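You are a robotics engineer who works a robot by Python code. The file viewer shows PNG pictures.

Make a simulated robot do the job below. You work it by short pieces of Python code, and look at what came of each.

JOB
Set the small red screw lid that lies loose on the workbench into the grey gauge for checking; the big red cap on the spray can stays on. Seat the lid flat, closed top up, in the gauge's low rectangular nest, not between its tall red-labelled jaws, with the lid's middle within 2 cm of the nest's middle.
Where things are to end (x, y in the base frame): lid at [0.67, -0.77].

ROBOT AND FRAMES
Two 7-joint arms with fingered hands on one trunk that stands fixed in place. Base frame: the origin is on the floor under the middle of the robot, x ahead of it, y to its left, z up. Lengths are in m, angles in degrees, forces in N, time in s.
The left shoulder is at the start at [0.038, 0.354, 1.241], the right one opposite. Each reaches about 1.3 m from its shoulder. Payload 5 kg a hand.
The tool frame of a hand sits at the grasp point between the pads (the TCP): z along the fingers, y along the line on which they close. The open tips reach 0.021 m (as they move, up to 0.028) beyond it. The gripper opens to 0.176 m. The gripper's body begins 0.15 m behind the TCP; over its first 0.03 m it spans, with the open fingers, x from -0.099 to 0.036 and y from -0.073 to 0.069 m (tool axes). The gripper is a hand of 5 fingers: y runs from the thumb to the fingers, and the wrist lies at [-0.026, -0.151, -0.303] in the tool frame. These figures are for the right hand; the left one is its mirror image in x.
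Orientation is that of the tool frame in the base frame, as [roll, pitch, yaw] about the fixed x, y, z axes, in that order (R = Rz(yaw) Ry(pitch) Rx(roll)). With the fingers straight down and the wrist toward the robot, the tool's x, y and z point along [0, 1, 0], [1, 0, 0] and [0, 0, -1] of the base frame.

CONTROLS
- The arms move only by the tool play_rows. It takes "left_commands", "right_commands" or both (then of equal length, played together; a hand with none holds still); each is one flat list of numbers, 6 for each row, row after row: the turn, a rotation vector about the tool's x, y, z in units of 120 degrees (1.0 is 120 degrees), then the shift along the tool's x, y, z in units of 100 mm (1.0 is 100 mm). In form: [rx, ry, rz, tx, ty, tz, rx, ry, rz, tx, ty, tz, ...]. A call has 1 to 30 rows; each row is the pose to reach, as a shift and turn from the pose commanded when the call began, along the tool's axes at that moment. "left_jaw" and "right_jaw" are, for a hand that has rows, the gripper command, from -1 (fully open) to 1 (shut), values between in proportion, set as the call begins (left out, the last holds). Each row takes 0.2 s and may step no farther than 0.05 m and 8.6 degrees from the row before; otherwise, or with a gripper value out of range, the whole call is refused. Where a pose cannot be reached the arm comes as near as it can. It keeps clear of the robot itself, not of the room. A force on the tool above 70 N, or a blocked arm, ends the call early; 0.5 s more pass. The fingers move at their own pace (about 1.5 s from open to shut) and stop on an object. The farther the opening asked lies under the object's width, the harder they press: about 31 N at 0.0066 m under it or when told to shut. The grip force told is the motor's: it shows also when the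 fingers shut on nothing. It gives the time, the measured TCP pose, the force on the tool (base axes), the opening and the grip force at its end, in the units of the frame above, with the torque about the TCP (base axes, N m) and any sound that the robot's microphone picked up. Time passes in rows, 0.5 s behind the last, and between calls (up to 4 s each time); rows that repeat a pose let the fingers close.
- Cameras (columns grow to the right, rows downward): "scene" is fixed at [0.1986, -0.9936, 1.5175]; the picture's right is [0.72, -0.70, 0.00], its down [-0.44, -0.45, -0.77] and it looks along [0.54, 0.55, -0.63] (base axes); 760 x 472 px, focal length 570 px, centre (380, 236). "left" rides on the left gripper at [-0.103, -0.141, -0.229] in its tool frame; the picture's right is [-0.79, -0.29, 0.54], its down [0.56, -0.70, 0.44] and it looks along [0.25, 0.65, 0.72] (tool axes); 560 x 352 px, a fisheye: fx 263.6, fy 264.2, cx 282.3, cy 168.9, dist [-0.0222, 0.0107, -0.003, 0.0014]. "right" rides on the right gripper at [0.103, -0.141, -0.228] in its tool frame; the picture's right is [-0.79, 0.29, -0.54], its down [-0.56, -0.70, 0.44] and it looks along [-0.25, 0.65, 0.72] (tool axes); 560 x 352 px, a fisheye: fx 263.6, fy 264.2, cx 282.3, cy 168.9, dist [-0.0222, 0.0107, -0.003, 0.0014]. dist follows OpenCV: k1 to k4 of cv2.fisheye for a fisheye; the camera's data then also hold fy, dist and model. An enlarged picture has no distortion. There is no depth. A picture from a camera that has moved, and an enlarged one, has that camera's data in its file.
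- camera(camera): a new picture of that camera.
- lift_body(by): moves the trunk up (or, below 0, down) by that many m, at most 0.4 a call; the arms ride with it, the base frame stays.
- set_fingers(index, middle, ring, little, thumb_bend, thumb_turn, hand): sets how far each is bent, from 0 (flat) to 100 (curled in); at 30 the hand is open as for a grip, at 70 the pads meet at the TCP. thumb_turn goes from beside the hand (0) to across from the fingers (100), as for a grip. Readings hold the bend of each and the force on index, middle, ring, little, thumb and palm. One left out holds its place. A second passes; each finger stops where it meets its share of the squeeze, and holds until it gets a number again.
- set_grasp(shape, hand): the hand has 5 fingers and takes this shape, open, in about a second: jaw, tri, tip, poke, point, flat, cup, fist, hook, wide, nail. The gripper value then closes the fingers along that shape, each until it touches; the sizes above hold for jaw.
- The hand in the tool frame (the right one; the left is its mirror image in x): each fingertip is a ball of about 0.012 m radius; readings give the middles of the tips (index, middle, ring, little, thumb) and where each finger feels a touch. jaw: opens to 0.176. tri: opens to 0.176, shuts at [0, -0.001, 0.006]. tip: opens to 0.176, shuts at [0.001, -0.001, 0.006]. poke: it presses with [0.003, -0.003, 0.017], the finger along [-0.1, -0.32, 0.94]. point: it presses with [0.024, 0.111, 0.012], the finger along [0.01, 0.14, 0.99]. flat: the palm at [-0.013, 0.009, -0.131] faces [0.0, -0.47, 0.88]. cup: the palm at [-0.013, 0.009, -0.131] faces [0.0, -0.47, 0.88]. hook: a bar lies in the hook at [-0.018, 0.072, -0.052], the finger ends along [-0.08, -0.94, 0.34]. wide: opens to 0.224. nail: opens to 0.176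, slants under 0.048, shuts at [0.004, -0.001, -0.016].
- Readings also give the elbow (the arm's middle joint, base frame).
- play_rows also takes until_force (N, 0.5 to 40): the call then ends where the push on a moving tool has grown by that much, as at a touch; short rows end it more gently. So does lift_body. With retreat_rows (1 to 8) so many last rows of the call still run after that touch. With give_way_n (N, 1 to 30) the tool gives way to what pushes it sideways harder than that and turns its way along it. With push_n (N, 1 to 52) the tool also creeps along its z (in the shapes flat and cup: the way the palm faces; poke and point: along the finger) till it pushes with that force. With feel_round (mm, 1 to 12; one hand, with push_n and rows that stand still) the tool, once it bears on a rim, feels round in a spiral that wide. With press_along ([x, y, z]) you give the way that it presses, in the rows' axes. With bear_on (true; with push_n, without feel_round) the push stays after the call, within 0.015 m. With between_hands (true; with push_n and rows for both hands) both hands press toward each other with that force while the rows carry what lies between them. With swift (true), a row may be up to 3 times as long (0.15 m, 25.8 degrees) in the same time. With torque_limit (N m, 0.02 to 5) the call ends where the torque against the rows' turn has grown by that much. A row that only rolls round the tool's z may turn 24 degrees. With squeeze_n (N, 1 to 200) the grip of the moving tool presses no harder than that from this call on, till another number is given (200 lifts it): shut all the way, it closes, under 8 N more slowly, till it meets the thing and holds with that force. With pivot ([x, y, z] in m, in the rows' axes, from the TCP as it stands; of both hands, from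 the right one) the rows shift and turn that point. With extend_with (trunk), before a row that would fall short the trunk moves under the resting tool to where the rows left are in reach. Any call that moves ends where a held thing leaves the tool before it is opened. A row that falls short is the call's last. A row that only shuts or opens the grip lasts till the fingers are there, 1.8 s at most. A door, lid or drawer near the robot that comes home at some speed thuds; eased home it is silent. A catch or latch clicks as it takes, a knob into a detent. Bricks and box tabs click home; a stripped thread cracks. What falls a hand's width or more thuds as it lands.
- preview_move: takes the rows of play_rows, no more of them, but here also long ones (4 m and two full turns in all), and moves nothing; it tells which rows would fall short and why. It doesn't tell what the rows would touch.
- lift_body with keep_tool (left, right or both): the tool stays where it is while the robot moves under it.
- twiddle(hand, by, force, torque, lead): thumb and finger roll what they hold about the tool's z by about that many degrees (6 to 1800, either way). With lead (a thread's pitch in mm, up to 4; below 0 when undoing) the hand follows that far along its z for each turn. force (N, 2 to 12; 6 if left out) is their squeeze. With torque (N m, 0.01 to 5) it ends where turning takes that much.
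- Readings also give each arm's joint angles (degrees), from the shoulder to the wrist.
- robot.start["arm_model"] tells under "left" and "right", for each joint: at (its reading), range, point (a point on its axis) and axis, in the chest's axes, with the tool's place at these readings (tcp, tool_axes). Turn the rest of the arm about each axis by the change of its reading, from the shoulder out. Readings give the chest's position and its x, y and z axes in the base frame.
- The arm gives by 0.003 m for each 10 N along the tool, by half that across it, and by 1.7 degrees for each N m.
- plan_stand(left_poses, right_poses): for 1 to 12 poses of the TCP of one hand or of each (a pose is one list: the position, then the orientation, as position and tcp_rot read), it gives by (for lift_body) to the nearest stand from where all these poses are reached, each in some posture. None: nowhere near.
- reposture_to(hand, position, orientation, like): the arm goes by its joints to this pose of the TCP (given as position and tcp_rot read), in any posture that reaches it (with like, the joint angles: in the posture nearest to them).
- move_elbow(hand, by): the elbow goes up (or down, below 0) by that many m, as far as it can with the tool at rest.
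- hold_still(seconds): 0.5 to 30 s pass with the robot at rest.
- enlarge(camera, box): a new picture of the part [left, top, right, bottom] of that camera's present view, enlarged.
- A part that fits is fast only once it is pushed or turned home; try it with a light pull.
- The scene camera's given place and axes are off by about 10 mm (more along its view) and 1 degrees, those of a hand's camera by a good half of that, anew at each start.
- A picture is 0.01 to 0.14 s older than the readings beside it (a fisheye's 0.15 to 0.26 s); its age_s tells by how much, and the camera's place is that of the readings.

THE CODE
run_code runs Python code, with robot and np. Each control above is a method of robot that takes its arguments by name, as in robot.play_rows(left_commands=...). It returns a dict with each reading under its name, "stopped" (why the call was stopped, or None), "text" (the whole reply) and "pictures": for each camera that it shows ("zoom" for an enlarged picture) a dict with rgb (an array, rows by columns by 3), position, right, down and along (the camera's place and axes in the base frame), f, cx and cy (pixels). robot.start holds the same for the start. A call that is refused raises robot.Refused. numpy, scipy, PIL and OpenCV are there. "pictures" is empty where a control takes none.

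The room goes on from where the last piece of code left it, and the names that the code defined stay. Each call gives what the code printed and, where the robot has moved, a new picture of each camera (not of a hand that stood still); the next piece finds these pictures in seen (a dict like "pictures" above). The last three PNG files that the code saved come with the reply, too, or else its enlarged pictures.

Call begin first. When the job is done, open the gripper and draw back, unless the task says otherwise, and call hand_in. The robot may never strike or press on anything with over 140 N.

Request:
begin()

```text
The code runs in /workdir/runs/start0.
time_s: 0.0
left_position: [0.7482, -0.1489, 1.1111]
left_tcp_rot: [180.0, 0.0, 90.2]
left_wrist_force: [0.2, -0.1, -0.7]
left_wrist_torque: [0.0, -0.01, 0.02]
left_finger_gap: 0.1753
left_grasp_force: 0.0
left_shape: jaw
left_bend: [30.0, 30.0, 30.0, 30.0, 30.0, 97.0]
left_finger forces: [0.0, 0.0, 0.0, 0.0, 0.0, 0.1]
left_fingertips: [[-0.0103, 0.0998, 0.0057], [0.0191, 0.1, 0.0073], [0.048, 0.1012, 0.0004], [0.0751, 0.0989, -0.0323], [0.0003, -0.1002, 0.0042]]
left_joint angles: [82.6, -7.7, -55.0, 87.9, 31.9, -115.5, 64.8]
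left_elbow: [0.5216, 0.2556, 1.162]
right_position: [0.4634, -0.5956, 1.117]
right_tcp_rot: [-180.0, -0.2, 90.0]
right_wrist_force: [0.0, -0.7, -0.3]
right_wrist_torque: [0.02, 0.01, -0.03]
right_finger_gap: 0.1756
right_grasp_force: 0.0
right_shape: jaw
right_bend: [30.0, 30.0, 30.0, 30.0, 30.0, 97.0]
right_finger forces: [0.0, 0.0, 0.0, 0.0, 0.0, 0.0]
right_fingertips: [[0.01, 0.1002, 0.0054], [-0.019, 0.0997, 0.0077], [-0.0486, 0.1014, -0.0002], [-0.0753, 0.0978, -0.0331], [0.0004, -0.1012, 0.0046]]
right_joint angles: [44.1, 132.9, -32.5, 138.3, 106.2, -41.6, 27.3]
right_elbow: [-0.1458, -0.7312, 1.5086]
trunk travel left (down, up): [-0.4, 0.401]
chest position: [0.0351, 0.0009, 1.2421]
chest axes: [[0.9964, -0.0001, -0.0843], [0.0001, 1.0, 0.0001], [0.0843, -0.0001, 0.9964]]
at 0 s; pictures: scene, right, left
```

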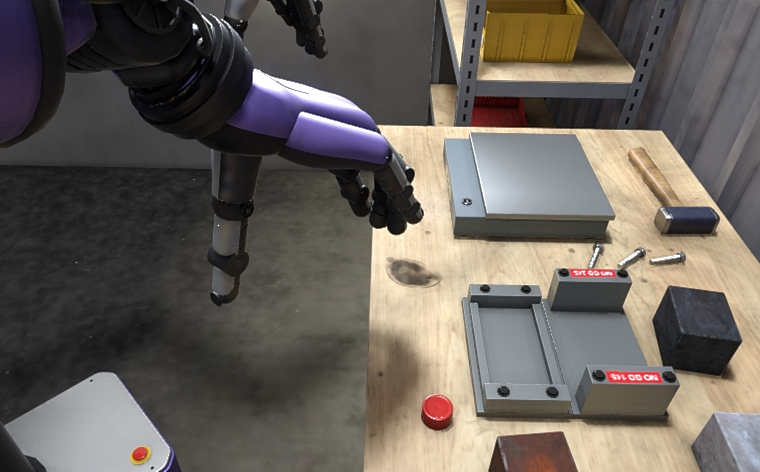

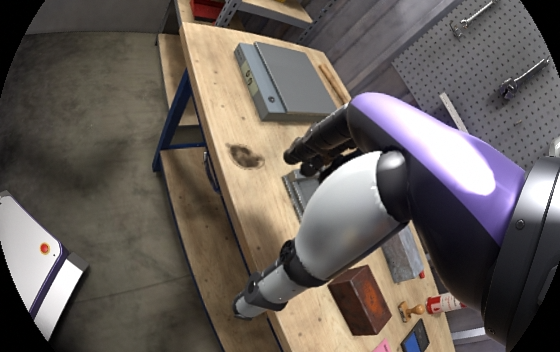

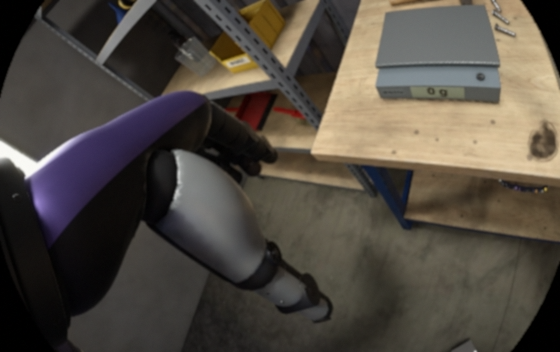

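```python
import numpy as np
from PIL import Image
print(robot.start.keys())
for k,v in robot.start['pictures'].items():
    print(k,{a:(b if a!='rgb' else b.shape) for a,b in v.items()})
print(robot.start['arm_model'])
r=robot.enlarge(camera='scene',box=[400,250,700,436])
Image.fromarray(r['pictures']['zoom']['rgb']).save('z1.png')
print({a:(b if a!='rgb' else b.shape) for a,b in r['pictures']['zoom'].items()})
Z1=r['pictures']['zoom']
r=robot.enlarge(camera='scene',box=[387,380,487,442])
Image.fromarray(r['pictures']['zoom']['rgb']).save('z2.png')
Z2=r['pictures']['zoom']
print({a:(b if a!='rgb' else b.shape) for a,b in r['pictures']['zoom'].items()})
```

```text
dict_keys(['stopped', 'text', 'time_s', 'left_position', 'left_tcp_rot', 'left_wrist_force', 'left_wrist_torque', 'left_finger_gap', 'left_grasp_force', 'left_shape', 'left_bend', 'left_finger forces', 'left_fingertips', 'left_joint angles', 'left_elbow', 'right_position', 'right_tcp_rot', 'right_wrist_force', 'right_wrist_torque', 'right_finger_gap', 'right_grasp_force', 'right_shape', 'right_bend', 'right_finger forces', 'right_fingertips', 'right_joint angles', 'right_elbow', 'trunk travel left (down, up)', 'chest position', 'chest axes', 'pictures', 'arm_model'])
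scene {'position': array([ 0.1986, -0.9936,  1.5175]), 'right': array([ 0.7157, -0.6984,  0.    ]), 'down': array([-0.4425, -0.4535, -0.7737]), 'along': array([ 0.5403,  0.5537, -0.6336]), 'f': 569.9, 'cx': 380.0, 'cy': 236.0, 'age_s': 0.087, 'rgb': (472, 760, 3)}
right {'position': array([ 0.3227, -0.4913,  1.3454]), 'right': array([ 0.2858, -0.7934,  0.5375]), 'down': array([-0.7035, -0.5545, -0.4445]), 'along': array([ 0.6507, -0.2511, -0.7166]), 'f': 263.6, 'cx': 282.3, 'cy': 168.9, 'fy': 264.2, 'dist': array([-0.0222,  0.0107, -0.003 ,  0.0014]), 'model': 'fisheye', 'age_s': 0.207, 'rgb': (352, 560, 3)}
left {'position': array([ 0.6068, -0.2522,  1.3393]), 'right': array([-0.2857, -0.7912, -0.5407]), 'down': array([-0.7036,  0.5562, -0.4422]), 'along': array([ 0.6506,  0.2542, -0.7157]), 'f': 263.6, 'cx': 282.3, 'cy': 168.9, 'fy': 264.2, 'dist': array([-0.0222,  0.0107, -0.003 ,  0.0014]), 'model': 'fisheye', 'age_s': 0.186, 'rgb': (352, 560, 3)}
{'left': {'at': [82.58, -7.73, -55.01, 87.91, 31.86, -115.52, 64.76], 'range': [[-66.0, 170.0], [-23.0, 147.0], [-147.0, 147.0], [2.0, 144.0], [-164.0, 164.0], [-115.0, 115.0], [-172.0, 172.0]], 'point': [[0.0023, 0.2685, -0.0006], [0.0023, 0.3542, -0.0006], [0.1498, 0.3341, -0.0177], [0.4921, 0.2573, -0.0361], [0.5272, 0.1331, 0.0441], [0.5248, -0.1227, 0.2252], [0.5621, -0.1226, 0.1847]], 'axis': [[0.0, -1.0, 0.0001], [0.1151, 0.0001, 0.9934], [-0.9843, 0.1345, 0.114], [-0.1709, -0.5683, -0.8049], [0.0076, 0.8161, -0.5778], [-0.6652, -0.4273, -0.6123], [-0.677, -0.0005, 0.736]], 'slides': [False, False, False, False, False, False, False], 'tcp': [0.7045, -0.1488, -0.0613], 'tool_axes': [[-0.0011, 1.0, -0.0002], [0.9952, 0.0011, 0.0978], [0.0978, -0.0001, -0.9952]]}, 'right': {'at': [44.14, 132.89, -32.53, 138.31, 106.16,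 -41.62, 27.25], 'range': [[-66.0, 170.0], [-23.0, 147.0], [-147.0, 147.0], [2.0, 144.0], [-164.0, 164.0], [-115.0, 115.0], [-172.0, 172.0]], 'point': [[0.0023, -0.2683, -0.0005], [0.0023, -0.354, -0.0005], [-0.0697, -0.4637, 0.0716], [-0.2055, -0.7332, 0.2516], [-0.0545, -0.7164, 0.2501], [0.2404, -0.6212, 0.2035], [0.2776, -0.6211, 0.163]], 'axis': [[0.0, -1.0, 0.0001], [-0.7077, -0.0001, -0.7065], [-0.4808, -0.7326, 0.4817], [-0.0559, 0.5739, 0.817], [0.9411, 0.3037, -0.1489], [0.3359, -0.8902, 0.3076], [0.6776, 0.0015, -0.7355]], 'slides': [False, False, False, False, False, False, False], 'tcp': [0.4202, -0.5943, -0.0828], 'tool_axes': [[0.001, 1.0, 0.003], [0.9951, -0.0013, 0.0985], [0.0985, 0.0029, -0.9951]]}}
{'position': array([ 0.1986, -0.9936,  1.5175]), 'right': array([ 0.7157, -0.6984,  0.    ]), 'down': array([-0.4425, -0.4535, -0.7737]), 'along': array([ 0.5403,  0.5537, -0.6336]), 'f': 1443.8, 'cx': -50.7, 'cy': -35.1, 'age_s': 0.087, 'rgb': (472, 760, 3)}
{'position': array([ 0.1986, -0.9936,  1.5175]), 'right': array([ 0.7157, -0.6984,  0.    ]), 'down': array([-0.4425, -0.4535, -0.7737]), 'along': array([ 0.5403,  0.5537, -0.6336]), 'f': 4331.4, 'cx': -53.2, 'cy': -1094.0, 'age_s': 0.087, 'rgb': (472, 760, 3)}
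at 0 s; pictures: z1.png, z2.png
```

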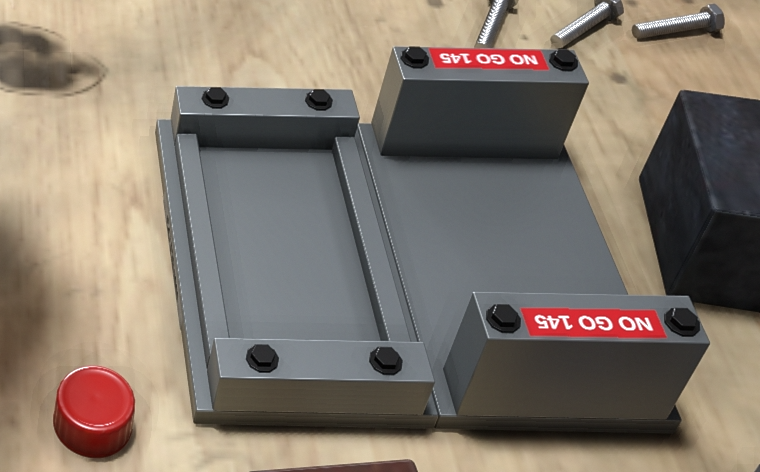

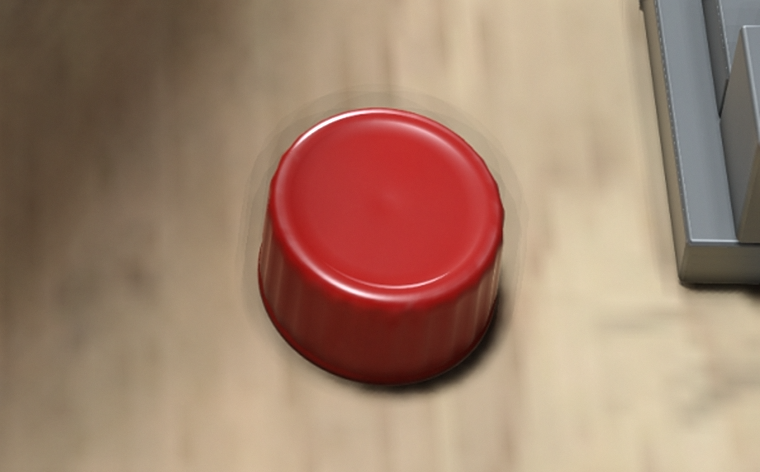

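```python
import cv2
from scipy.spatial.transform import Rotation as Rot
def ray(c,u,v):
    if c.get('model')=='fisheye':
        K=np.array([[c['f'],0,c['cx']],[0,c['fy'],c['cy']],[0,0,1]])
        xd=(u-c['cx'])/c['f']; yd=(v-c['cy'])/c['fy']
        td=np.hypot(xd,yd); k=c['dist']; t=td
        for _ in range(20):
            t=td/(1+k[0]*t**2+k[1]*t**4+k[2]*t**6+k[3]*t**8)
        d=np.array([np.sin(t)*xd/td,np.sin(t)*yd/td,np.cos(t)])
    else:
        d=np.array([(u-c['cx'])/c['f'],(v-c['cy'])/c['f'],1])
    w=d[0]*np.array(c['right'])+d[1]*np.array(c['down'])+d[2]*np.array(c['along'])
    return np.array(c['position']),w/np.linalg.norm(w)
def onz(c,u,v,z):
    o,d=ray(c,u,v); return o+d*(z-o[2])/d[2]
def tri(obs):
    A=np.zeros((3,3));b=np.zeros(3);rs=[ray(*o) for o in obs]
    for o,d in rs:
        M=np.eye(3)-np.outer(d,d);A+=M;b+=M@o
    p=np.linalg.solve(A,b)
    return p,[float(np.linalg.norm(np.cross(p-o,d))) for o,d in rs]
def proj(c,p):
    q=np.array(p)-np.array(c['position'])
    x,y,z=q@c['right'],q@c['down'],q@c['along']
    if c.get('model')=='fisheye':
        r=np.hypot(x,y);t=np.arctan2(r,z);k=c['dist']
        td=t*(1+k[0]*t**2+k[1]*t**4+k[2]*t**6+k[3]*t**8)
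        return np.array([c['cx']+c['f']*td*x/r,c['cy']+c['fy']*td*y/r])
    return np.array([c['cx']+c['f']*x/z,c['cy']+c['f']*y/z])
P=robot.start['pictures'];S,Rr,L=P['scene'],P['right'],P['left']
np.set_printoptions(precision=4,suppress=True)
print('knot',tri([(S,413,272),(Rr,245,155),(L,543,140)]))
print('button',tri([(S,467,202),(Rr,272,99),(L,481,77)]))
print('corner',tri([(S,375,125),(Rr,181,23),(L,312,151)]))
for z in [0.8,0.85,0.9]:
    print(z,onz(S,437,412,z+.01),onz(S,512,345,z+.01))
Image.fromarray(Rr['rgb']).resize((1680,1056),Image.LANCZOS).save('r.png')
```

```text
knot (array([ 0.6954, -0.5591,  0.9082]), [0.002057608229698863, 0.0069837297062119354, 0.007698638079161943])
button (array([ 0.8505, -0.538 ,  0.9558]), [0.0036690049776712634, 0.003937894760581791, 0.00680518095738036])
corner (array([ 0.9839, -0.1746,  0.9051]), [0.0018169310382696495, 0.008866047752857797, 0.009001813865174915])
0.8 [ 0.5839 -0.7148  0.81  ] [ 0.7611 -0.7173  0.81  ]
0.85 [ 0.5567 -0.7345  0.86  ] [ 0.7214 -0.7369  0.86  ]
0.9 [ 0.5295 -0.7542  0.91  ] [ 0.6816 -0.7564  0.91  ]
at 0 s; pictures: r.png
```

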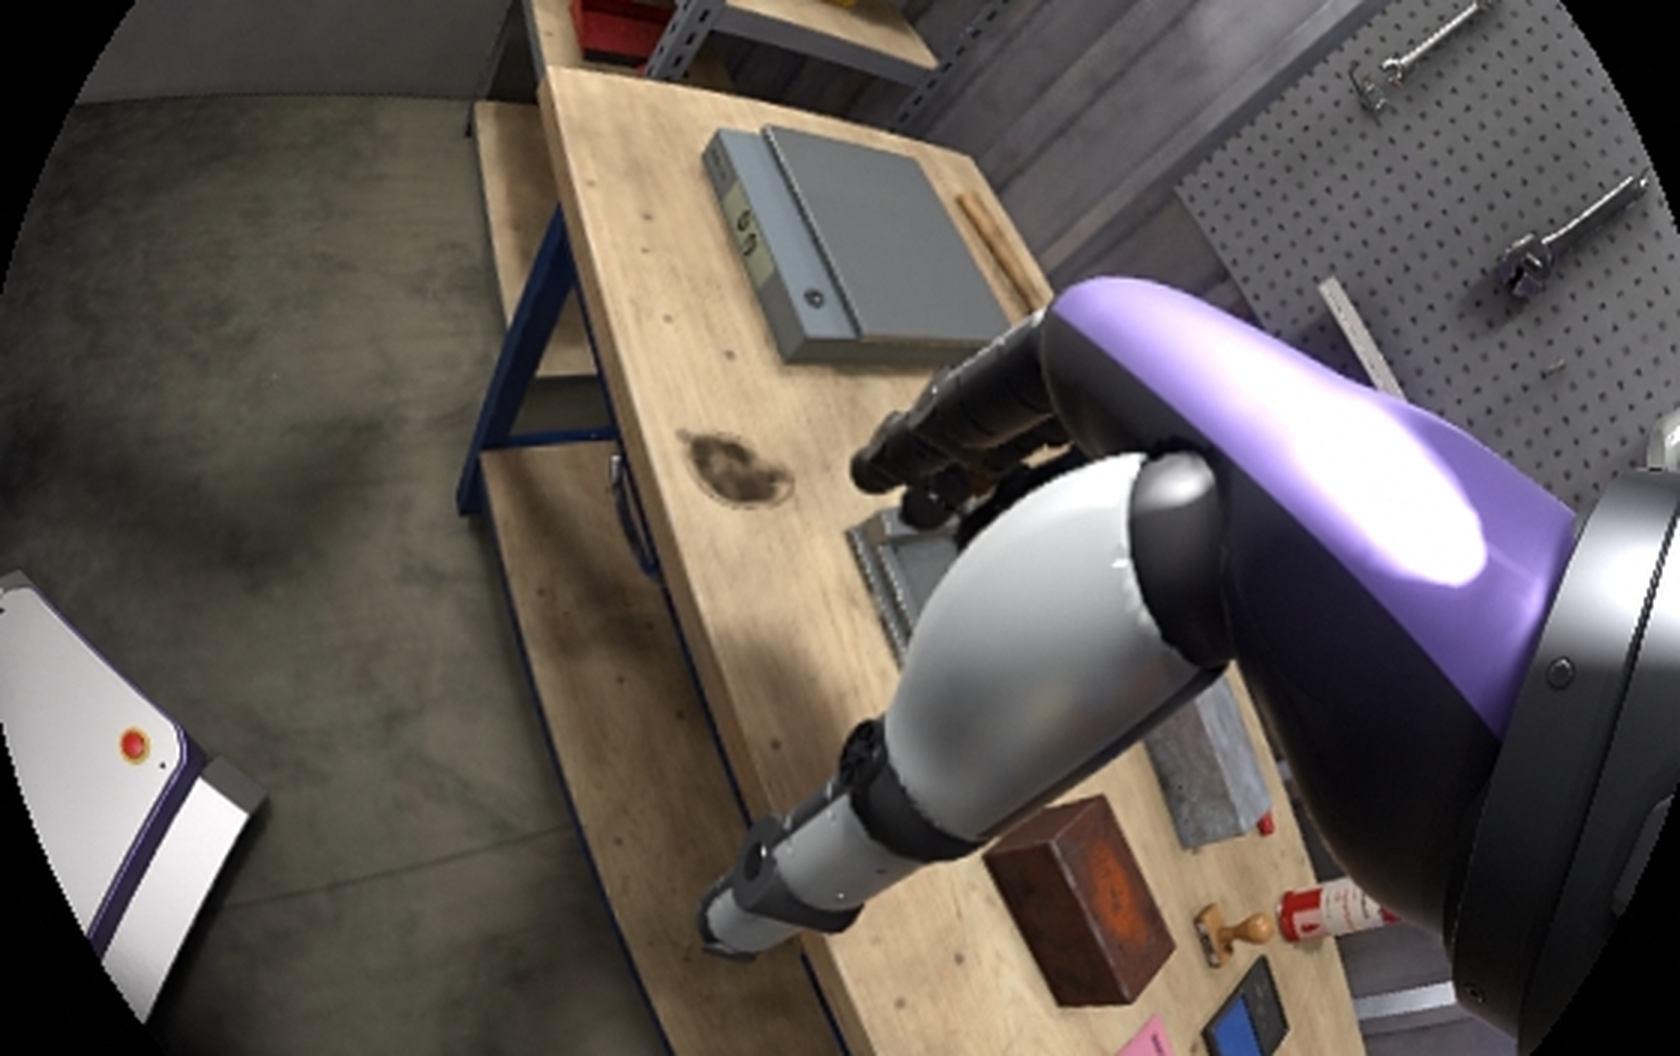

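```python
zt=0.905
print('edge',onz(S,375,125,zt),onz(S,365,470,zt))
for n,(u,v),dz in [('plate FL',(193,423),0),('plate FR',(680,433),0),('floor back L',(201,148),.008),('floor back R',(333,150),.008),('near blk top backL',(215,338),.03),('near blk top backR',(424,343),.03),('near blk top fL',(219,377),.03),('far blk top fL',(180,113),.03),('far blk top fR',(358,117),.03),('jaw near top fL',(486,338),.06),('jaw far top fL',(403,80),.06)]:
    print(n,onz(Z1,u,v,zt+dz))
print('lid top',onz(Z2,386,203,zt+.024),onz(Z2,270,203,zt+.024),onz(Z2,503,210,zt+.024))
print('rust',onz(S,497,436,zt+.07),onz(S,563,432,zt+.07))
r=robot.enlarge(camera='right',box=[340,200,500,352])
Image.fromarray(r['pictures']['zoom']['rgb']).save('z1.png')
```

```text
edge [ 0.9852 -0.1715  0.905 ] [ 0.4174 -0.7451  0.905 ]
plate FL [ 0.5614 -0.7902  0.905 ]
plate FR [ 0.7243 -0.9567  0.905 ]
floor back L [ 0.7017 -0.6843  0.913 ]
floor back R [ 0.7544 -0.7379  0.913 ]
near blk top backL [ 0.5883 -0.7784  0.935 ]
near blk top backR [ 0.6582 -0.8506  0.935 ]
near blk top fL [ 0.572  -0.7933  0.935 ]
far blk top fL [ 0.6964 -0.6704  0.935 ]
far blk top fR [ 0.7658 -0.7425  0.935 ]
jaw near top fL [ 0.6573 -0.8763  0.965 ]
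jaw far top fL [ 0.7786 -0.7567  0.965 ]
lid top [ 0.5253 -0.7575  0.929 ] [ 0.5123 -0.7448  0.929 ] [ 0.5375 -0.7712  0.929 ]
rust [ 0.5174 -0.8431  0.975 ] [ 0.5712 -0.889   0.975 ]
at 0 s; pictures: z1.png
```

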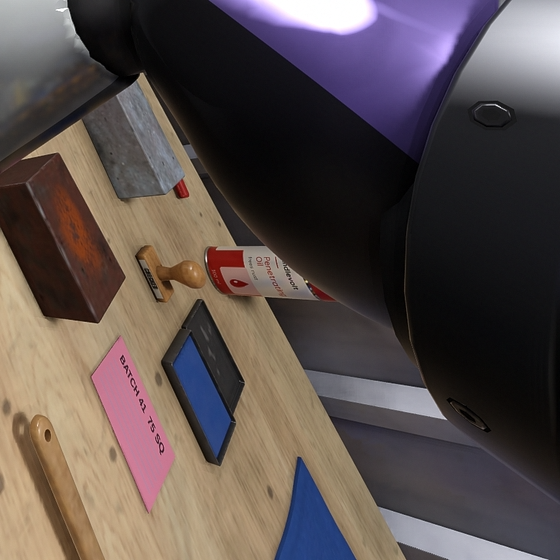

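```python
def Rm(rpy): return Rot.from_euler('xyz',rpy,degrees=True)
ST={'last':robot.start}
def upd(r):
    ST['last']=r; return r
def cur():
    r=ST['last']; return np.array(r['right_position']),Rm(r['right_tcp_rot'])
CMD={'p':np.array(robot.start['right_position']),'R':Rm(robot.start['right_tcp_rot'])}
def rows_to(p,R,step=0.03,astep=6,n=None,hold=0):
    p0,R0=CMD['p'],CMD['R']
    d=R0.inv().apply(np.array(p)-p0); rv=(R0.inv()*R).as_rotvec(degrees=True)
    if n is None: n=max(1,int(np.ceil(max(np.linalg.norm(d)/step,np.linalg.norm(rv)/astep))))
    rows=[]
    for i in list(range(1,n+1))+[n]*hold:
        s=i/n; rows+=list(rv*s/120)+list(d*s/0.1)
    return [float(x) for x in rows]
def show(r,full=False):
    ks=['time_s','stopped','right_position','right_tcp_rot','right_wrist_force','right_finger_gap','right_grasp_force','right_finger forces','right_joint angles','right_elbow']
    if full: ks+=['right_fingertips','right_bend','right_wrist_torque']
    for k in ks: print(k,r.get(k))
    ex=[k for k in r if k not in robot.start]
    for k in ex: print('+',k,r[k])
def move(p,rpy,step=0.03,astep=6,n=None,hold=1,quiet=False,**kw):
    R=Rm(rpy) if not isinstance(rpy,Rot) else rpy
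    r=upd(robot.play_rows(right_commands=rows_to(p,R,step,astep,n,hold),**kw))
    if r['stopped'] or np.linalg.norm(np.array(r['right_position'])-p)>0.004:
        CMD['p'],CMD['R']=cur(); print('NOTE stopped/short:',r['stopped'])
    else: CMD['p'],CMD['R']=np.array(p,float),R
    if not quiet: show(r)
    return r
r=upd(robot.set_grasp(shape='tip',hand='right'));show(r,True)
for yaw in [90,110,135,45,-45]:
    for p in [[0.525,-0.757,0.92],[0.67,-0.77,0.93]]:
        print(yaw,p,robot.preview_move(right_commands=rows_to(p,Rm([180,0,yaw]),n=8))['text'])
```

```text
time_s 0.9
stopped None
right_position [0.4629, -0.5957, 1.1166]
right_tcp_rot [-180.0, -0.1, 89.7]
right_wrist_force [-0.4, 0.0, 0.1]
right_finger_gap 0.1686
right_grasp_force 0.1
right_finger forces [0.0, 0.0, 0.0, 0.0, 0.1, 0.0]
right_joint angles [44.0, 133.0, -32.5, 138.4, 105.9, -41.5, 27.7]
right_elbow [-0.1502, -0.7353, 1.5118]
right_fingertips [[-0.0003, 0.1003, 0.0049], [-0.0167, -0.0056, -0.0736], [-0.0438, -0.0134, -0.0928], [-0.0646, -0.0164, -0.0997], [0.0004, -0.1012, 0.0046]]
right_bend [30.0, 90.0, 94.0, 93.0, 31.0, 97.0]
right_wrist_torque [-0.01, -0.04, -0.05]
90 [0.525, -0.757, 0.92] every row is in reach
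right fingertips at the last pose, as now bent (base frame): [[0.623, -0.756, 0.916], [0.516, -0.772, 1.002], [0.51, -0.799, 1.017], [0.507, -0.82, 1.026], [0.421, -0.756, 0.916]]
90 [0.67, -0.77, 0.93] every row is in reach
right fingertips at the last pose, as now bent (base frame): [[0.768, -0.769, 0.926], [0.661, -0.785, 1.013], [0.655, -0.812, 1.027], [0.653, -0.833, 1.038], [0.566, -0.769, 0.926]]
110 [0.525, -0.757, 0.92] every row is in reach
right fingertips at the last pose, as now bent (base frame): [[0.617, -0.722, 0.916], [0.522, -0.773, 1.002], [0.525, -0.801, 1.017], [0.53, -0.821, 1.028], [0.427, -0.791, 0.916]]
110 [0.67, -0.77, 0.93] every row is in reach
right fingertips at the last pose, as now bent (base frame): [[0.762, -0.735, 0.926], [0.667, -0.787, 1.013], [0.67, -0.814, 1.028], [0.675, -0.835, 1.039], [0.572, -0.804, 0.926]]
135 [0.525, -0.757, 0.92] every row is in reach
right fingertips at the last pose, as now bent (base frame): [[0.594, -0.685, 0.916], [0.529, -0.772, 1.002], [0.544, -0.796, 1.017], [0.557, -0.812, 1.028], [0.451, -0.828, 0.916]]
135 [0.67, -0.77, 0.93] every row is in reach
right fingertips at the last pose, as now bent (base frame): [[0.739, -0.699, 0.926], [0.674, -0.785, 1.013], [0.689, -0.809, 1.028], [0.702, -0.825, 1.039], [0.596, -0.841, 0.926]]
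45 [0.525, -0.757, 0.92] every row is in reach
right fingertips at the last pose, as now bent (base frame): [[0.594, -0.827, 0.915], [0.507, -0.762, 1.002], [0.483, -0.777, 1.017], [0.467, -0.791, 1.028], [0.451, -0.684, 0.916]]
45 [0.67, -0.77, 0.93] every row is in reach
right fingertips at the last pose, as now bent (base frame): [[0.738, -0.84, 0.926], [0.651, -0.776, 1.013], [0.628, -0.79, 1.027], [0.612, -0.804, 1.038], [0.596, -0.697, 0.926]]
-45 [0.525, -0.757, 0.92] every row is in reach
right fingertips at the last pose, as now bent (base frame): [[0.452, -0.827, 0.915], [0.516, -0.74, 1.002], [0.502, -0.716, 1.017], [0.488, -0.7, 1.028], [0.595, -0.684, 0.917]]
-45 [0.67, -0.77, 0.93] every row is in reach
right fingertips at the last pose, as now bent (base frame): [[0.597, -0.84, 0.925], [0.661, -0.753, 1.013], [0.647, -0.73, 1.028], [0.633, -0.713, 1.039], [0.74, -0.697, 0.927]]
at 7 s; pictures: scene, right
```

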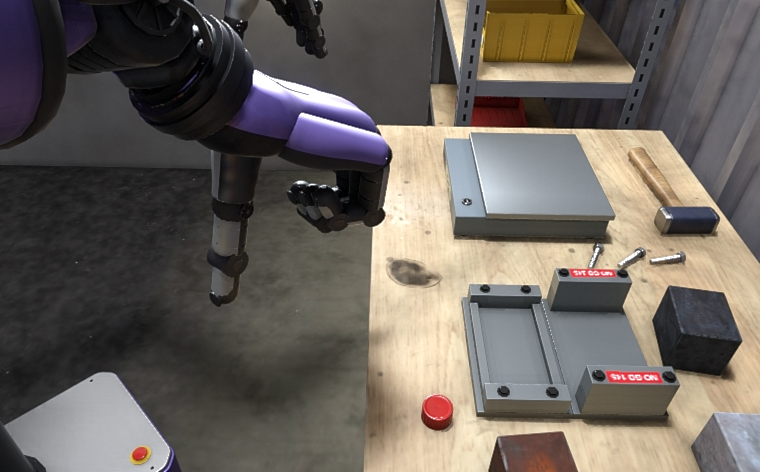

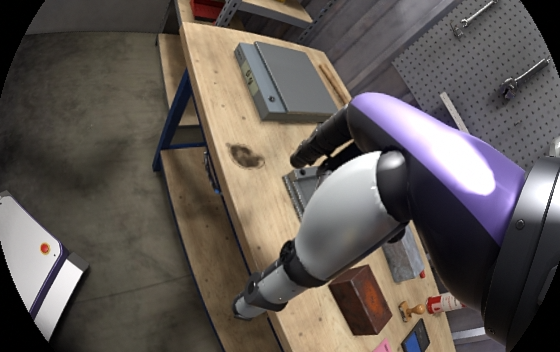

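```python
r=move([0.60,-0.80,1.10],[180,0,135],step=0.02,astep=4,right_jaw=0.2)
print(r['right_fingertips'])
V1=robot.camera(camera='right')['pictures']['right']
Image.fromarray(V1['rgb']).resize((1680,1056),Image.LANCZOS).save('r.png')
```

```text
NOTE stopped/short: None
time_s 13.0
stopped None
right_position [0.5958, -0.7997, 1.1024]
right_tcp_rot [-180.0, 0.0, 135.0]
right_wrist_force [-0.6, -1.3, 0.0]
right_finger_gap 0.0666
right_grasp_force 0.0
right_finger forces [0.0, 0.1, 0.0, 0.1, 0.0, 0.0]
right_joint angles [46.1, 93.1, -24.5, 87.1, 118.9, -81.8, -47.2]
right_elbow [0.0527, -0.8507, 1.2721]
+ right joints allow a turn about the tool's z of [240.0, -40.0]
[[-0.001, 0.0462, 0.008], [-0.0152, -0.0064, -0.0824], [-0.0439, -0.0116, -0.097], [-0.0645, -0.0146, -0.1091], [-0.0011, -0.0494, 0.0052]]
at 13 s; pictures: scene, right, r.png
```

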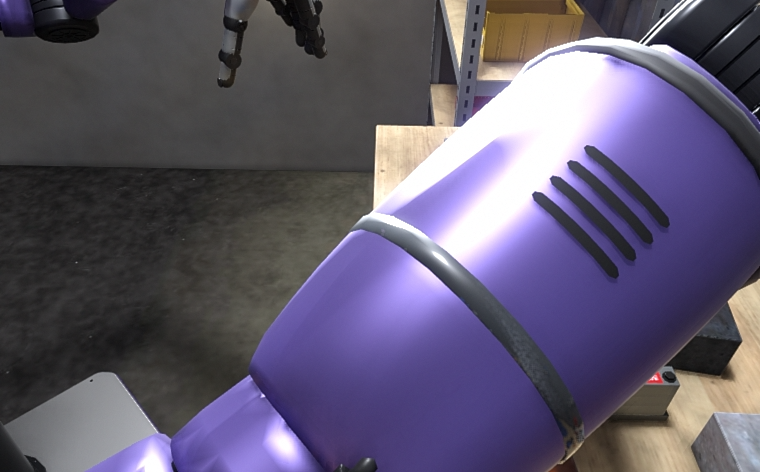

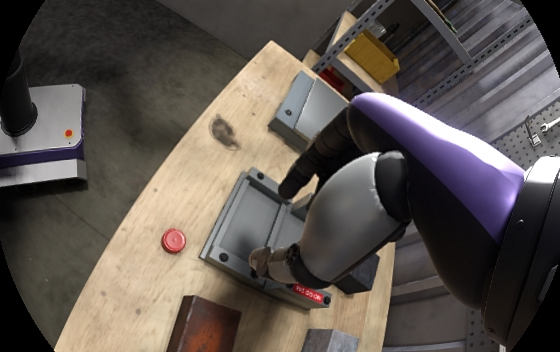

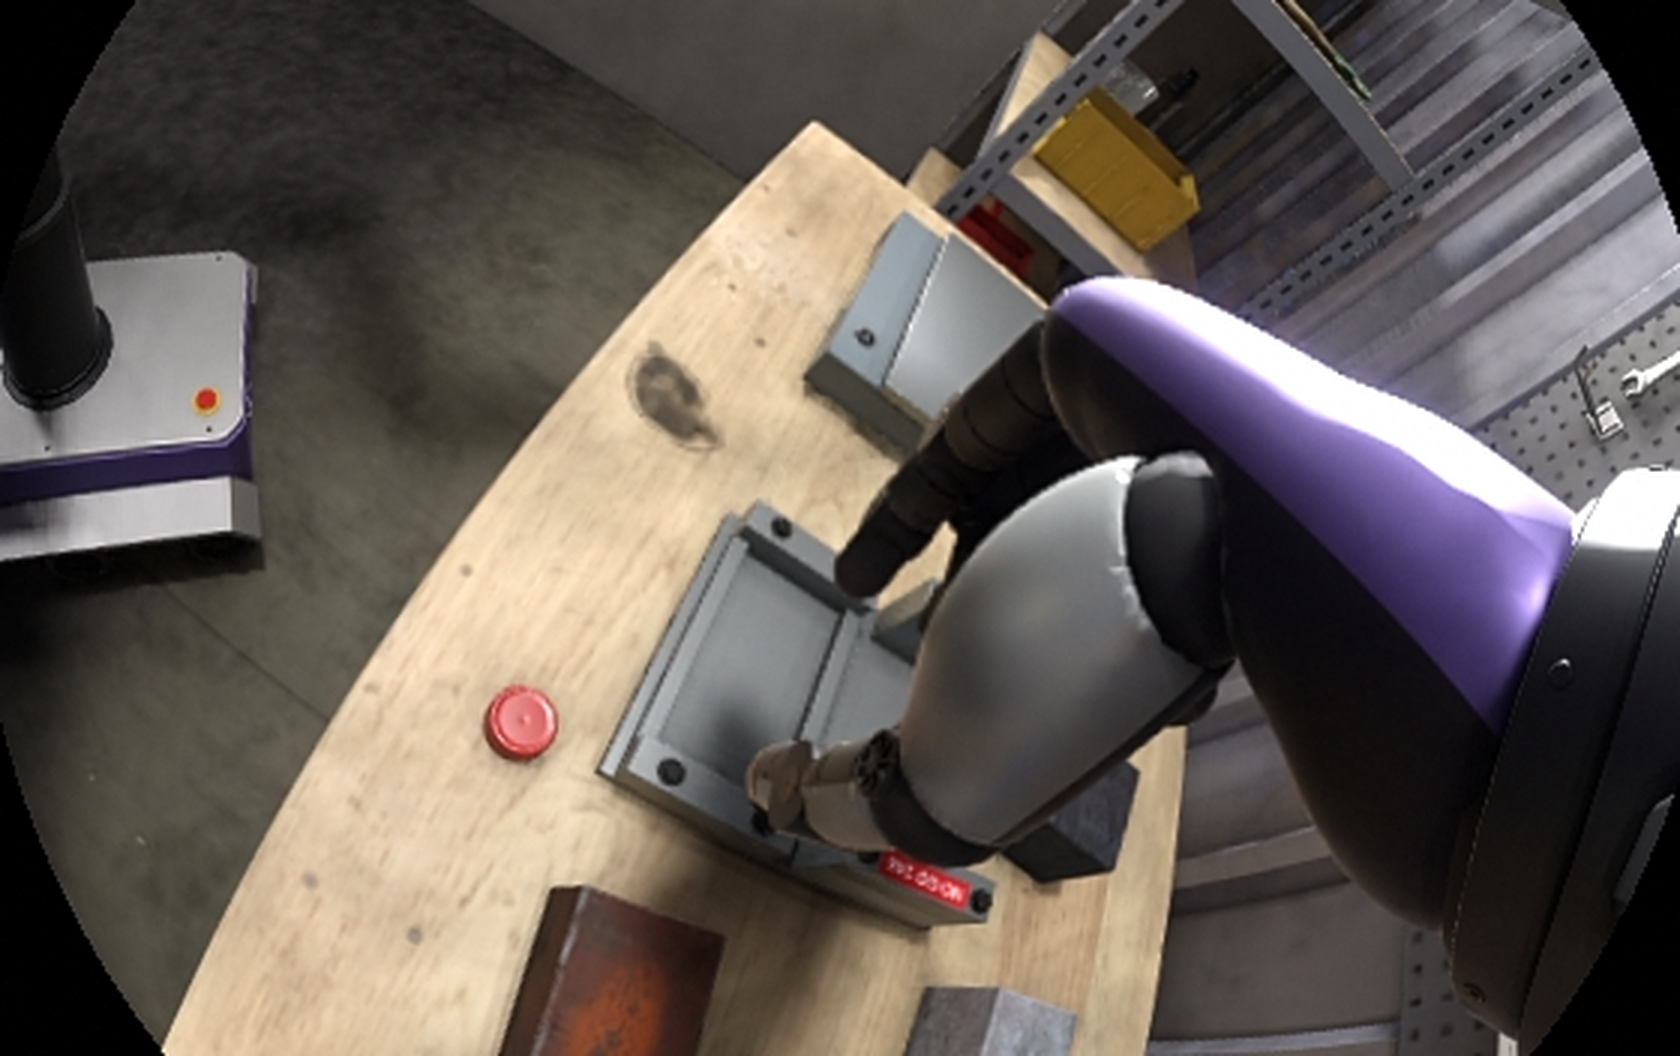

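```python
r=upd(robot.hold_still(seconds=0.5));show(r)
CMD['p']=np.array([0.60,-0.80,1.10]);CMD['R']=Rm([180,0,135])
A1=robot.enlarge(camera='right',box=[150,150,310,310])['pictures']['zoom']
Image.fromarray(A1['rgb']).save('a1.png')
r=move([0.72,-0.78,1.08],[180,0,135],step=0.015,hold=3)
A2f=robot.camera(camera='right')['pictures']['right']
print(proj(A2f,[0.525,-0.757,0.925]),proj(A2f,[0.67,-0.77,0.915]))
A2=robot.enlarge(camera='right',box=[70,150,270,350])['pictures']['zoom']
Image.fromarray(A2['rgb']).save('a2.png')
```

```text
time_s 13.6
stopped None
right_position [0.5963, -0.7996, 1.1025]
right_tcp_rot [-180.0, 0.0, 135.0]
right_wrist_force [0.4, -0.7, 0.2]
right_finger_gap 0.0666
right_grasp_force 0.0
right_finger forces [0.0, 0.0, 0.0, 0.1, 0.0, 0.0]
right_joint angles [46.1, 92.9, -24.4, 87.0, 118.8, -81.9, -47.1]
right_elbow [0.0577, -0.8524, 1.2722]
+ left_mean force [0.61, -0.04, -0.25]
+ right_mean force [0.18, -0.15, 0.07]
time_s 16.1
stopped None
right_position [0.7166, -0.7782, 1.0809]
right_tcp_rot [-179.9, 0.0, 135.1]
right_wrist_force [-0.2, -0.2, -0.6]
right_finger_gap 0.0666
right_grasp_force 0.1
right_finger forces [0.1, 0.0, 0.0, 0.0, 0.1, 0.0]
right_joint angles [62.5, 70.1, -24.5, 74.9, 96.6, -94.3, -43.6]
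right_elbow [0.2153, -0.8187, 1.1721]
+ left_mean force [-0.25, 0.17, -0.04]
+ right_mean force [0.58, -0.25, 0.07]
+ right joints allow a turn about the tool's z of [120.0, -40.0]
[103.3818 264.9991] [197.2474 254.0843]
at 16 s; pictures: scene, right, a1.png, a2.png
```

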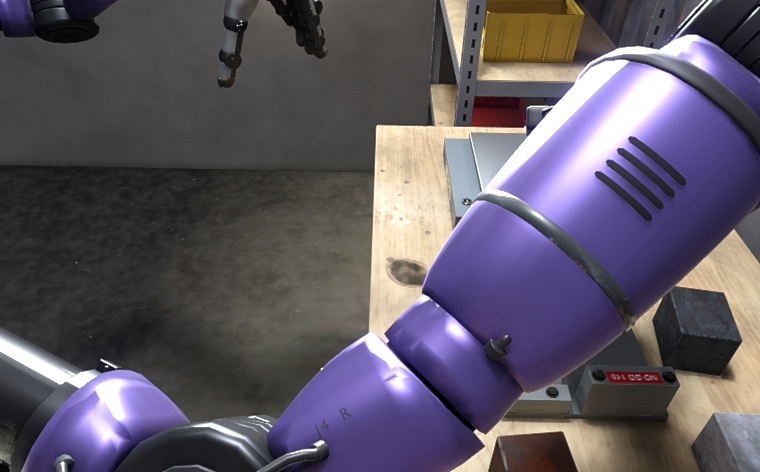

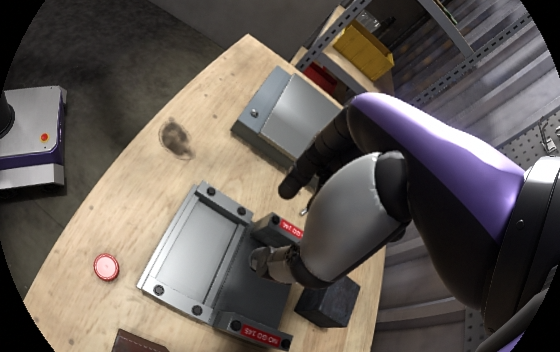

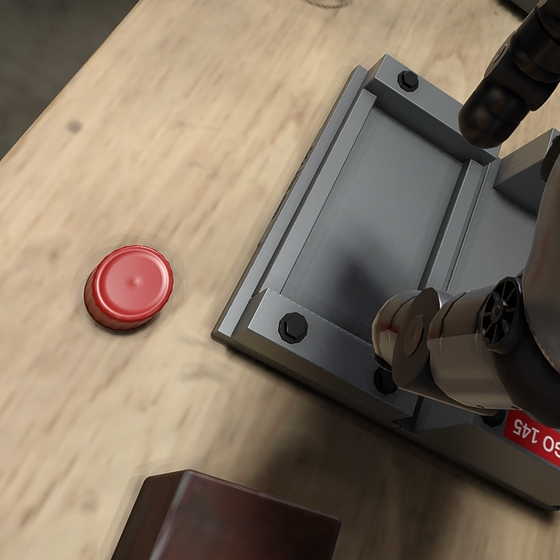

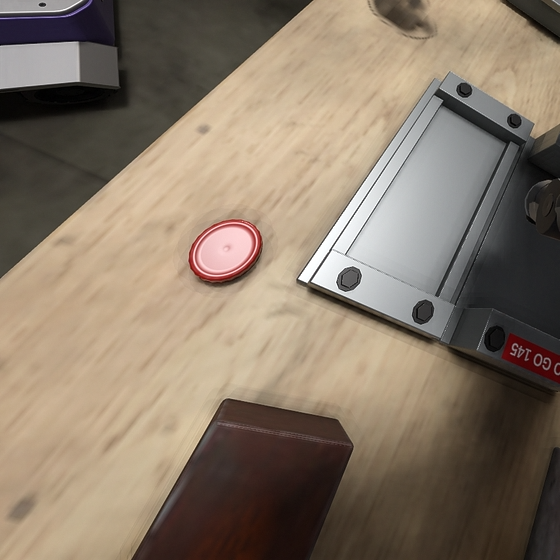

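```python
F={'lid':[(A1,134,282),(A2,227,247),(Z2,385,203)],
'boltNL':[(A1,292,326),(A2,349,277),(Z1,262,354)],
'boltFL':[(A1,408,79),(A2,465,89),(Z1,215,95)],
'boltNR':[(A1,386,379),(A2,423,311),(Z1,386,357)],
'plateNL top':[(A1,212,332),(A2,297,280),(Z1,193,411)],
'rustTL':[(A1,190,470),(A2,217,421),(S,498,436)],
'rustTR':[(A1,340,518),(A2,353,446),(S,563,432)],
'spot':[(A1,74,127),(A2,203,129)],
}
for k,o in F.items():
    print(k,tri(o[:2]),tri(o)) 
print('boltFR',tri([(A2,515,119),(Z1,319,97)]))
for z in [0.925,0.93,0.935]:
    print(z,[onz(A2,u,v,z) for u,v in [(349,277),(423,311),(465,89),(515,119)]],np.mean([onz(A2,u,v,z) for u,v in [(349,277),(423,311),(465,89),(515,119)]],0))
```

```text
lid (array([ 0.5279, -0.7572,  0.9088]), [0.00028393874827403, 0.0002839387482741133]) (array([ 0.5265, -0.7584,  0.9252]), [0.0027689034472436246, 0.0023836052356228403, 0.002288838883096192])
boltNL (array([ 0.5928, -0.8058,  0.9301]), [0.0005223671761869233, 0.000522367176186883]) (array([ 0.5888, -0.8053,  0.9459]), [0.0026366104535058992, 0.0022713215853666997, 0.0018668543796586312])
boltFL (array([ 0.72  , -0.6779,  0.9307]), [0.001052970581019155, 0.0010529705810189722]) (array([ 0.7126, -0.6819,  0.944 ]), [0.0020430168370858936, 0.0019830040385185954, 0.0015761233353254252])
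boltNR (array([ 0.636 , -0.8494,  0.9291]), [0.00038912329212531353, 0.00038912329212514336]) (array([ 0.6299, -0.847 ,  0.9457]), [0.0025823235997365144, 0.0024016965252681424, 0.0019558899684383956])
plateNL top (array([ 0.5641, -0.7933,  0.8934]), [0.0012538070740939382, 0.0012538070740936538]) (array([ 0.5603, -0.7928,  0.9151]), [0.00319164256159199, 0.0038521738148277382, 0.00319198391968151])
rustTL (array([ 0.5188, -0.8485,  0.9643]), [0.0004542137573169465, 0.0004542137573168067]) (array([ 0.5176, -0.8464,  0.976 ]), [0.002145104808483191, 0.00241360050430904, 0.0022339545341655484])
rustTR (array([ 0.5749, -0.8937,  0.9648]), [0.0007891994013379735, 0.0007891994013380784]) (array([ 0.5723, -0.8907,  0.9743]), [0.0015544241495425721, 0.0023382488287170874, 0.0019050677310583546])
spot (array([ 0.5207, -0.6616,  0.8899]), [0.0006522056219535695, 0.0006522056219532879]) (array([ 0.5207, -0.6616,  0.8899]), [0.0006522056219535695, 0.0006522056219532879])
boltFR (array([ 0.7551, -0.7231,  0.9443]), [0.0009475902363983683, 0.0009475902363982587])
0.925 [array([ 0.5935, -0.8064,  0.925 ]), array([ 0.6371, -0.8503,  0.925 ]), array([ 0.7226, -0.6772,  0.925 ]), array([ 0.7668, -0.7196,  0.925 ])] [ 0.68   -0.7633  0.925 ]
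0.93 [array([ 0.5929, -0.8063,  0.93  ]), array([ 0.6359, -0.8497,  0.93  ]), array([ 0.7203, -0.6788,  0.93  ]), array([ 0.7639, -0.7207,  0.93  ])] [ 0.6783 -0.7639  0.93  ]
0.935 [array([ 0.5923, -0.8063,  0.935 ]), array([ 0.6347, -0.8491,  0.935 ]), array([ 0.718 , -0.6805,  0.935 ]), array([ 0.761 , -0.7218,  0.935 ])] [ 0.6765 -0.7644  0.935 ]
at 16 s; pictures: none, as the robot has not moved
```

```python
r=move([0.530,-0.757,1.08],[180,0,135],step=0.02,hold=3)
def zoom_at(p,half=60,name=None):
    c=robot.camera(camera='right')['pictures']['right']
    u,v=proj(c,p); u=int(np.clip(u,half,560-half)); v=int(np.clip(v,half,352-half))
    z=robot.enlarge(camera='right',box=[u-half,v-half,u+half,v+half])['pictures']['zoom']
    if name: Image.fromarray(z['rgb']).save(name)
    z['tcp']=cur()
    return z
A3=zoom_at([0.56,-0.75,0.92],80,'a3.png')
r=move([0.530,-0.757,0.985],[180,0,135],step=0.012,hold=3)
A4=zoom_at([0.53,-0.757,0.95],80,'a4.png')
print(r['right_fingertips'])
```

```text
time_s 19.1
stopped None
right_position [0.528, -0.7543, 1.0799]
right_tcp_rot [180.0, 0.0, 134.8]
right_wrist_force [-0.5, -0.3, 0.1]
right_finger_gap 0.0666
right_grasp_force 0.1
right_finger forces [0.0, 0.0, 0.0, 0.1, 0.0, 0.1]
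right_joint angles [45.7, 110.1, -39.4, 101.3, 134.1, -65.7, -52.9]
right_elbow [-0.043, -0.8325, 1.3729]
+ left_mean force [0.26, 0.02, -0.29]
+ right_mean force [-0.59, 0.07, -0.13]
+ right joints allow a turn about the tool's z of [230.0, -50.0]
time_s 22.0
stopped None
right_position [0.5284, -0.7571, 0.9858]
right_tcp_rot [180.0, 0.0, 134.8]
right_wrist_force [0.2, -0.1, -0.5]
right_finger_gap 0.0666
right_grasp_force 0.2
right_finger forces [0.0, 0.0, 0.0, 0.0, 0.0, 0.1]
right_joint angles [45.5, 108.9, -49.2, 103.2, 133.7, -56.9, -58.2]
right_elbow [-0.0311, -0.8354, 1.3573]
+ left_mean force [0.02, 0.04, -0.04]
+ right_mean force [0.3, 0.06, -0.45]
+ right joints allow a turn about the tool's z of [50.0, -70.0]
[[-0.001, 0.0462, 0.008], [-0.0152, -0.0064, -0.0824], [-0.0439, -0.0116, -0.097], [-0.0645, -0.0146, -0.1091], [0.0001, -0.0505, 0.0055]]
at 22 s; pictures: scene, right, a3.png, a4.png
```

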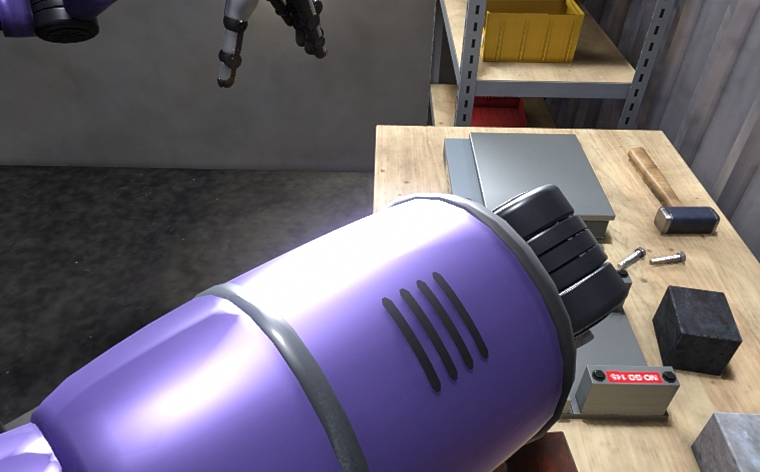

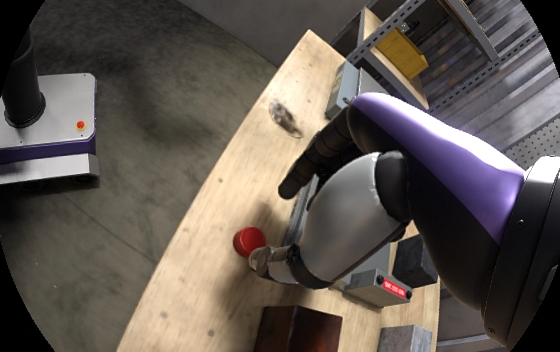

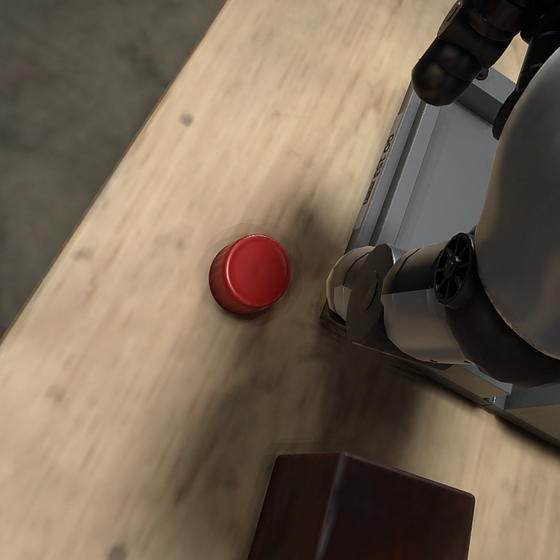

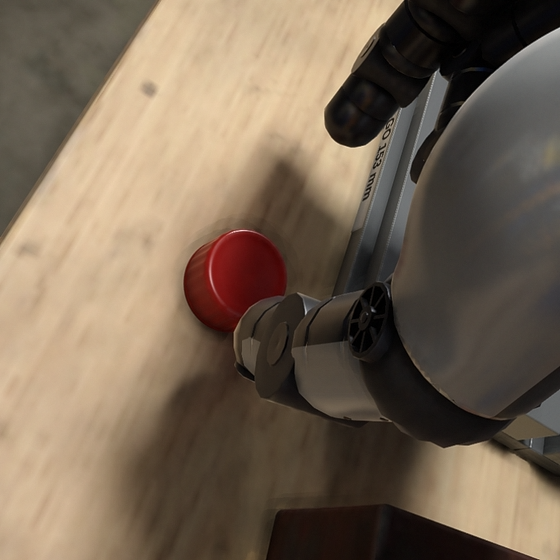

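```python
from scipy.optimize import least_squares
A1['tcp']=(np.array([0.5963,-0.7996,1.1025]),Rm([180,0,135]))
A2['tcp']=(np.array([0.7166,-0.7782,1.0809]),Rm([-179.9,0,135.1]))
Rr['tcp']=(np.array(robot.start['right_position']),Rm(robot.start['right_tcp_rot']))
V1['tcp']=A1['tcp']
F={'lid':[(A1,134,282),(A2,227,247),(Z2,385,203),(A3,258,270),(A4,247,276)],
'boltNL':[(A1,292,326),(A2,349,277),(Z1,262,354)],
'boltFL':[(A1,408,79),(A2,465,89),(Z1,215,95)],
'boltNR':[(A1,386,379),(A2,423,311),(Z1,386,357)],
'boltFR':[(A2,515,119),(Z1,319,97)],
'plateNL':[(A1,212,332),(A2,297,280),(Z1,193,411),(A3,320,316)],
'rustTL':[(A1,190,470),(A2,217,421),(S,498,436),(A3,344,453),(A4,385,504)],
'spot':[(A1,74,127),(A2,203,129),(A3,186,120),(A4,149,89)],
'button':[(S,467,202),(Rr,271.3,99),(V1,288.3,112)],
'corner':[(S,375.5,125),(Rr,182,22.5),(V1,271,40.5)],
}
def adj(c,x):
    c2=dict(c)
    if 'tcp' in c:
        R=c['tcp'][1]; dp=R.apply(x[0:3]); dR=Rot.from_rotvec(R.apply(x[3:6]))
    else:
        dp=x[6:9]; dR=Rot.from_rotvec(x[9:12])
    c2['position']=np.array(c['position'])+dp
    for k in ['right','down','along']: c2[k]=dR.apply(np.array(c[k]))
    return c2
names=list(F)
TIP=[(A4,354,117,[-0.001,0.0462,0.008]),(A3,438,79,[-0.001,0.0462,0.008])]
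def res(x):
    out=list(x[0:3]/0.004)+list(x[3:6]/np.radians(.5))+list(x[6:9]/0.01)+list(x[9:12]/np.radians(.8))
    for i,n in enumerate(names):
        p=x[12+3*i:15+3*i]
        for c,u,v in F[n]:
            o,d=ray(adj(c,x),u,v); e=np.cross(p-o,d); out+=list(e/(0.0006+0.0012*np.linalg.norm(p-o)))
    for c,u,v,t in TIP:
        p=c['tcp'][0]+c['tcp'][1].apply(t); o,d=ray(adj(c,x),u,v); out+=list(np.cross(p-o,d)/0.003)
    return np.array(out)
x0=np.concatenate([np.zeros(12)]+[tri(F[n])[0] for n in names])
s=least_squares(res,x0); X=s.x; C=np.linalg.inv(s.jac.T@s.jac)
print(s.cost,X[:3],np.degrees(X[3:6]),X[6:9],np.degrees(X[9:12]))
PT={}
for i,n in enumerate(names):
    PT[n]=X[12+3*i:15+3*i]; print(n,PT[n],np.sqrt(np.diag(C)[12+3*i:15+3*i]))
print('nest',np.mean([PT[k] for k in PT if k.startswith('bolt')],0))
print(proj(A4,A4['tcp'][0]+A4['tcp'][1].apply([-0.001,0.0462,0.008])))
```

```text
11.839461639133612 [-0.0024 -0.0007  0.0002] [ 0.1243 -0.1849  0.4379] [-0.0092 -0.0068  0.0067] [-0.6412 -0.1062 -0.011 ]
lid [ 0.5296 -0.7623  0.9121] [0.0029 0.0021 0.0038]
boltNL [ 0.594  -0.8104  0.932 ] [0.003  0.0021 0.0046]
boltFL [ 0.7227 -0.6834  0.9297] [0.0042 0.0028 0.0062]
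boltNR [ 0.6363 -0.8539  0.932 ] [0.0032 0.0021 0.0047]
boltFR [ 0.7674 -0.7255  0.9272] [0.0053 0.0028 0.0077]
plateNL [ 0.5651 -0.7973  0.8963] [0.003  0.0022 0.0043]
rustTL [ 0.52   -0.8522  0.9655] [0.0029 0.002  0.0036]
spot [ 0.5232 -0.6667  0.8925] [0.0029 0.0023 0.004 ]
button [ 0.8512 -0.5415  0.9484] [0.0026 0.0023 0.0042]
corner [ 0.987  -0.1788  0.8963] [0.005  0.0047 0.0062]
nest [ 0.6801 -0.7683  0.9302]
[364.4401 131.9037]
at 22 s; pictures: none, as the robot has not moved
```

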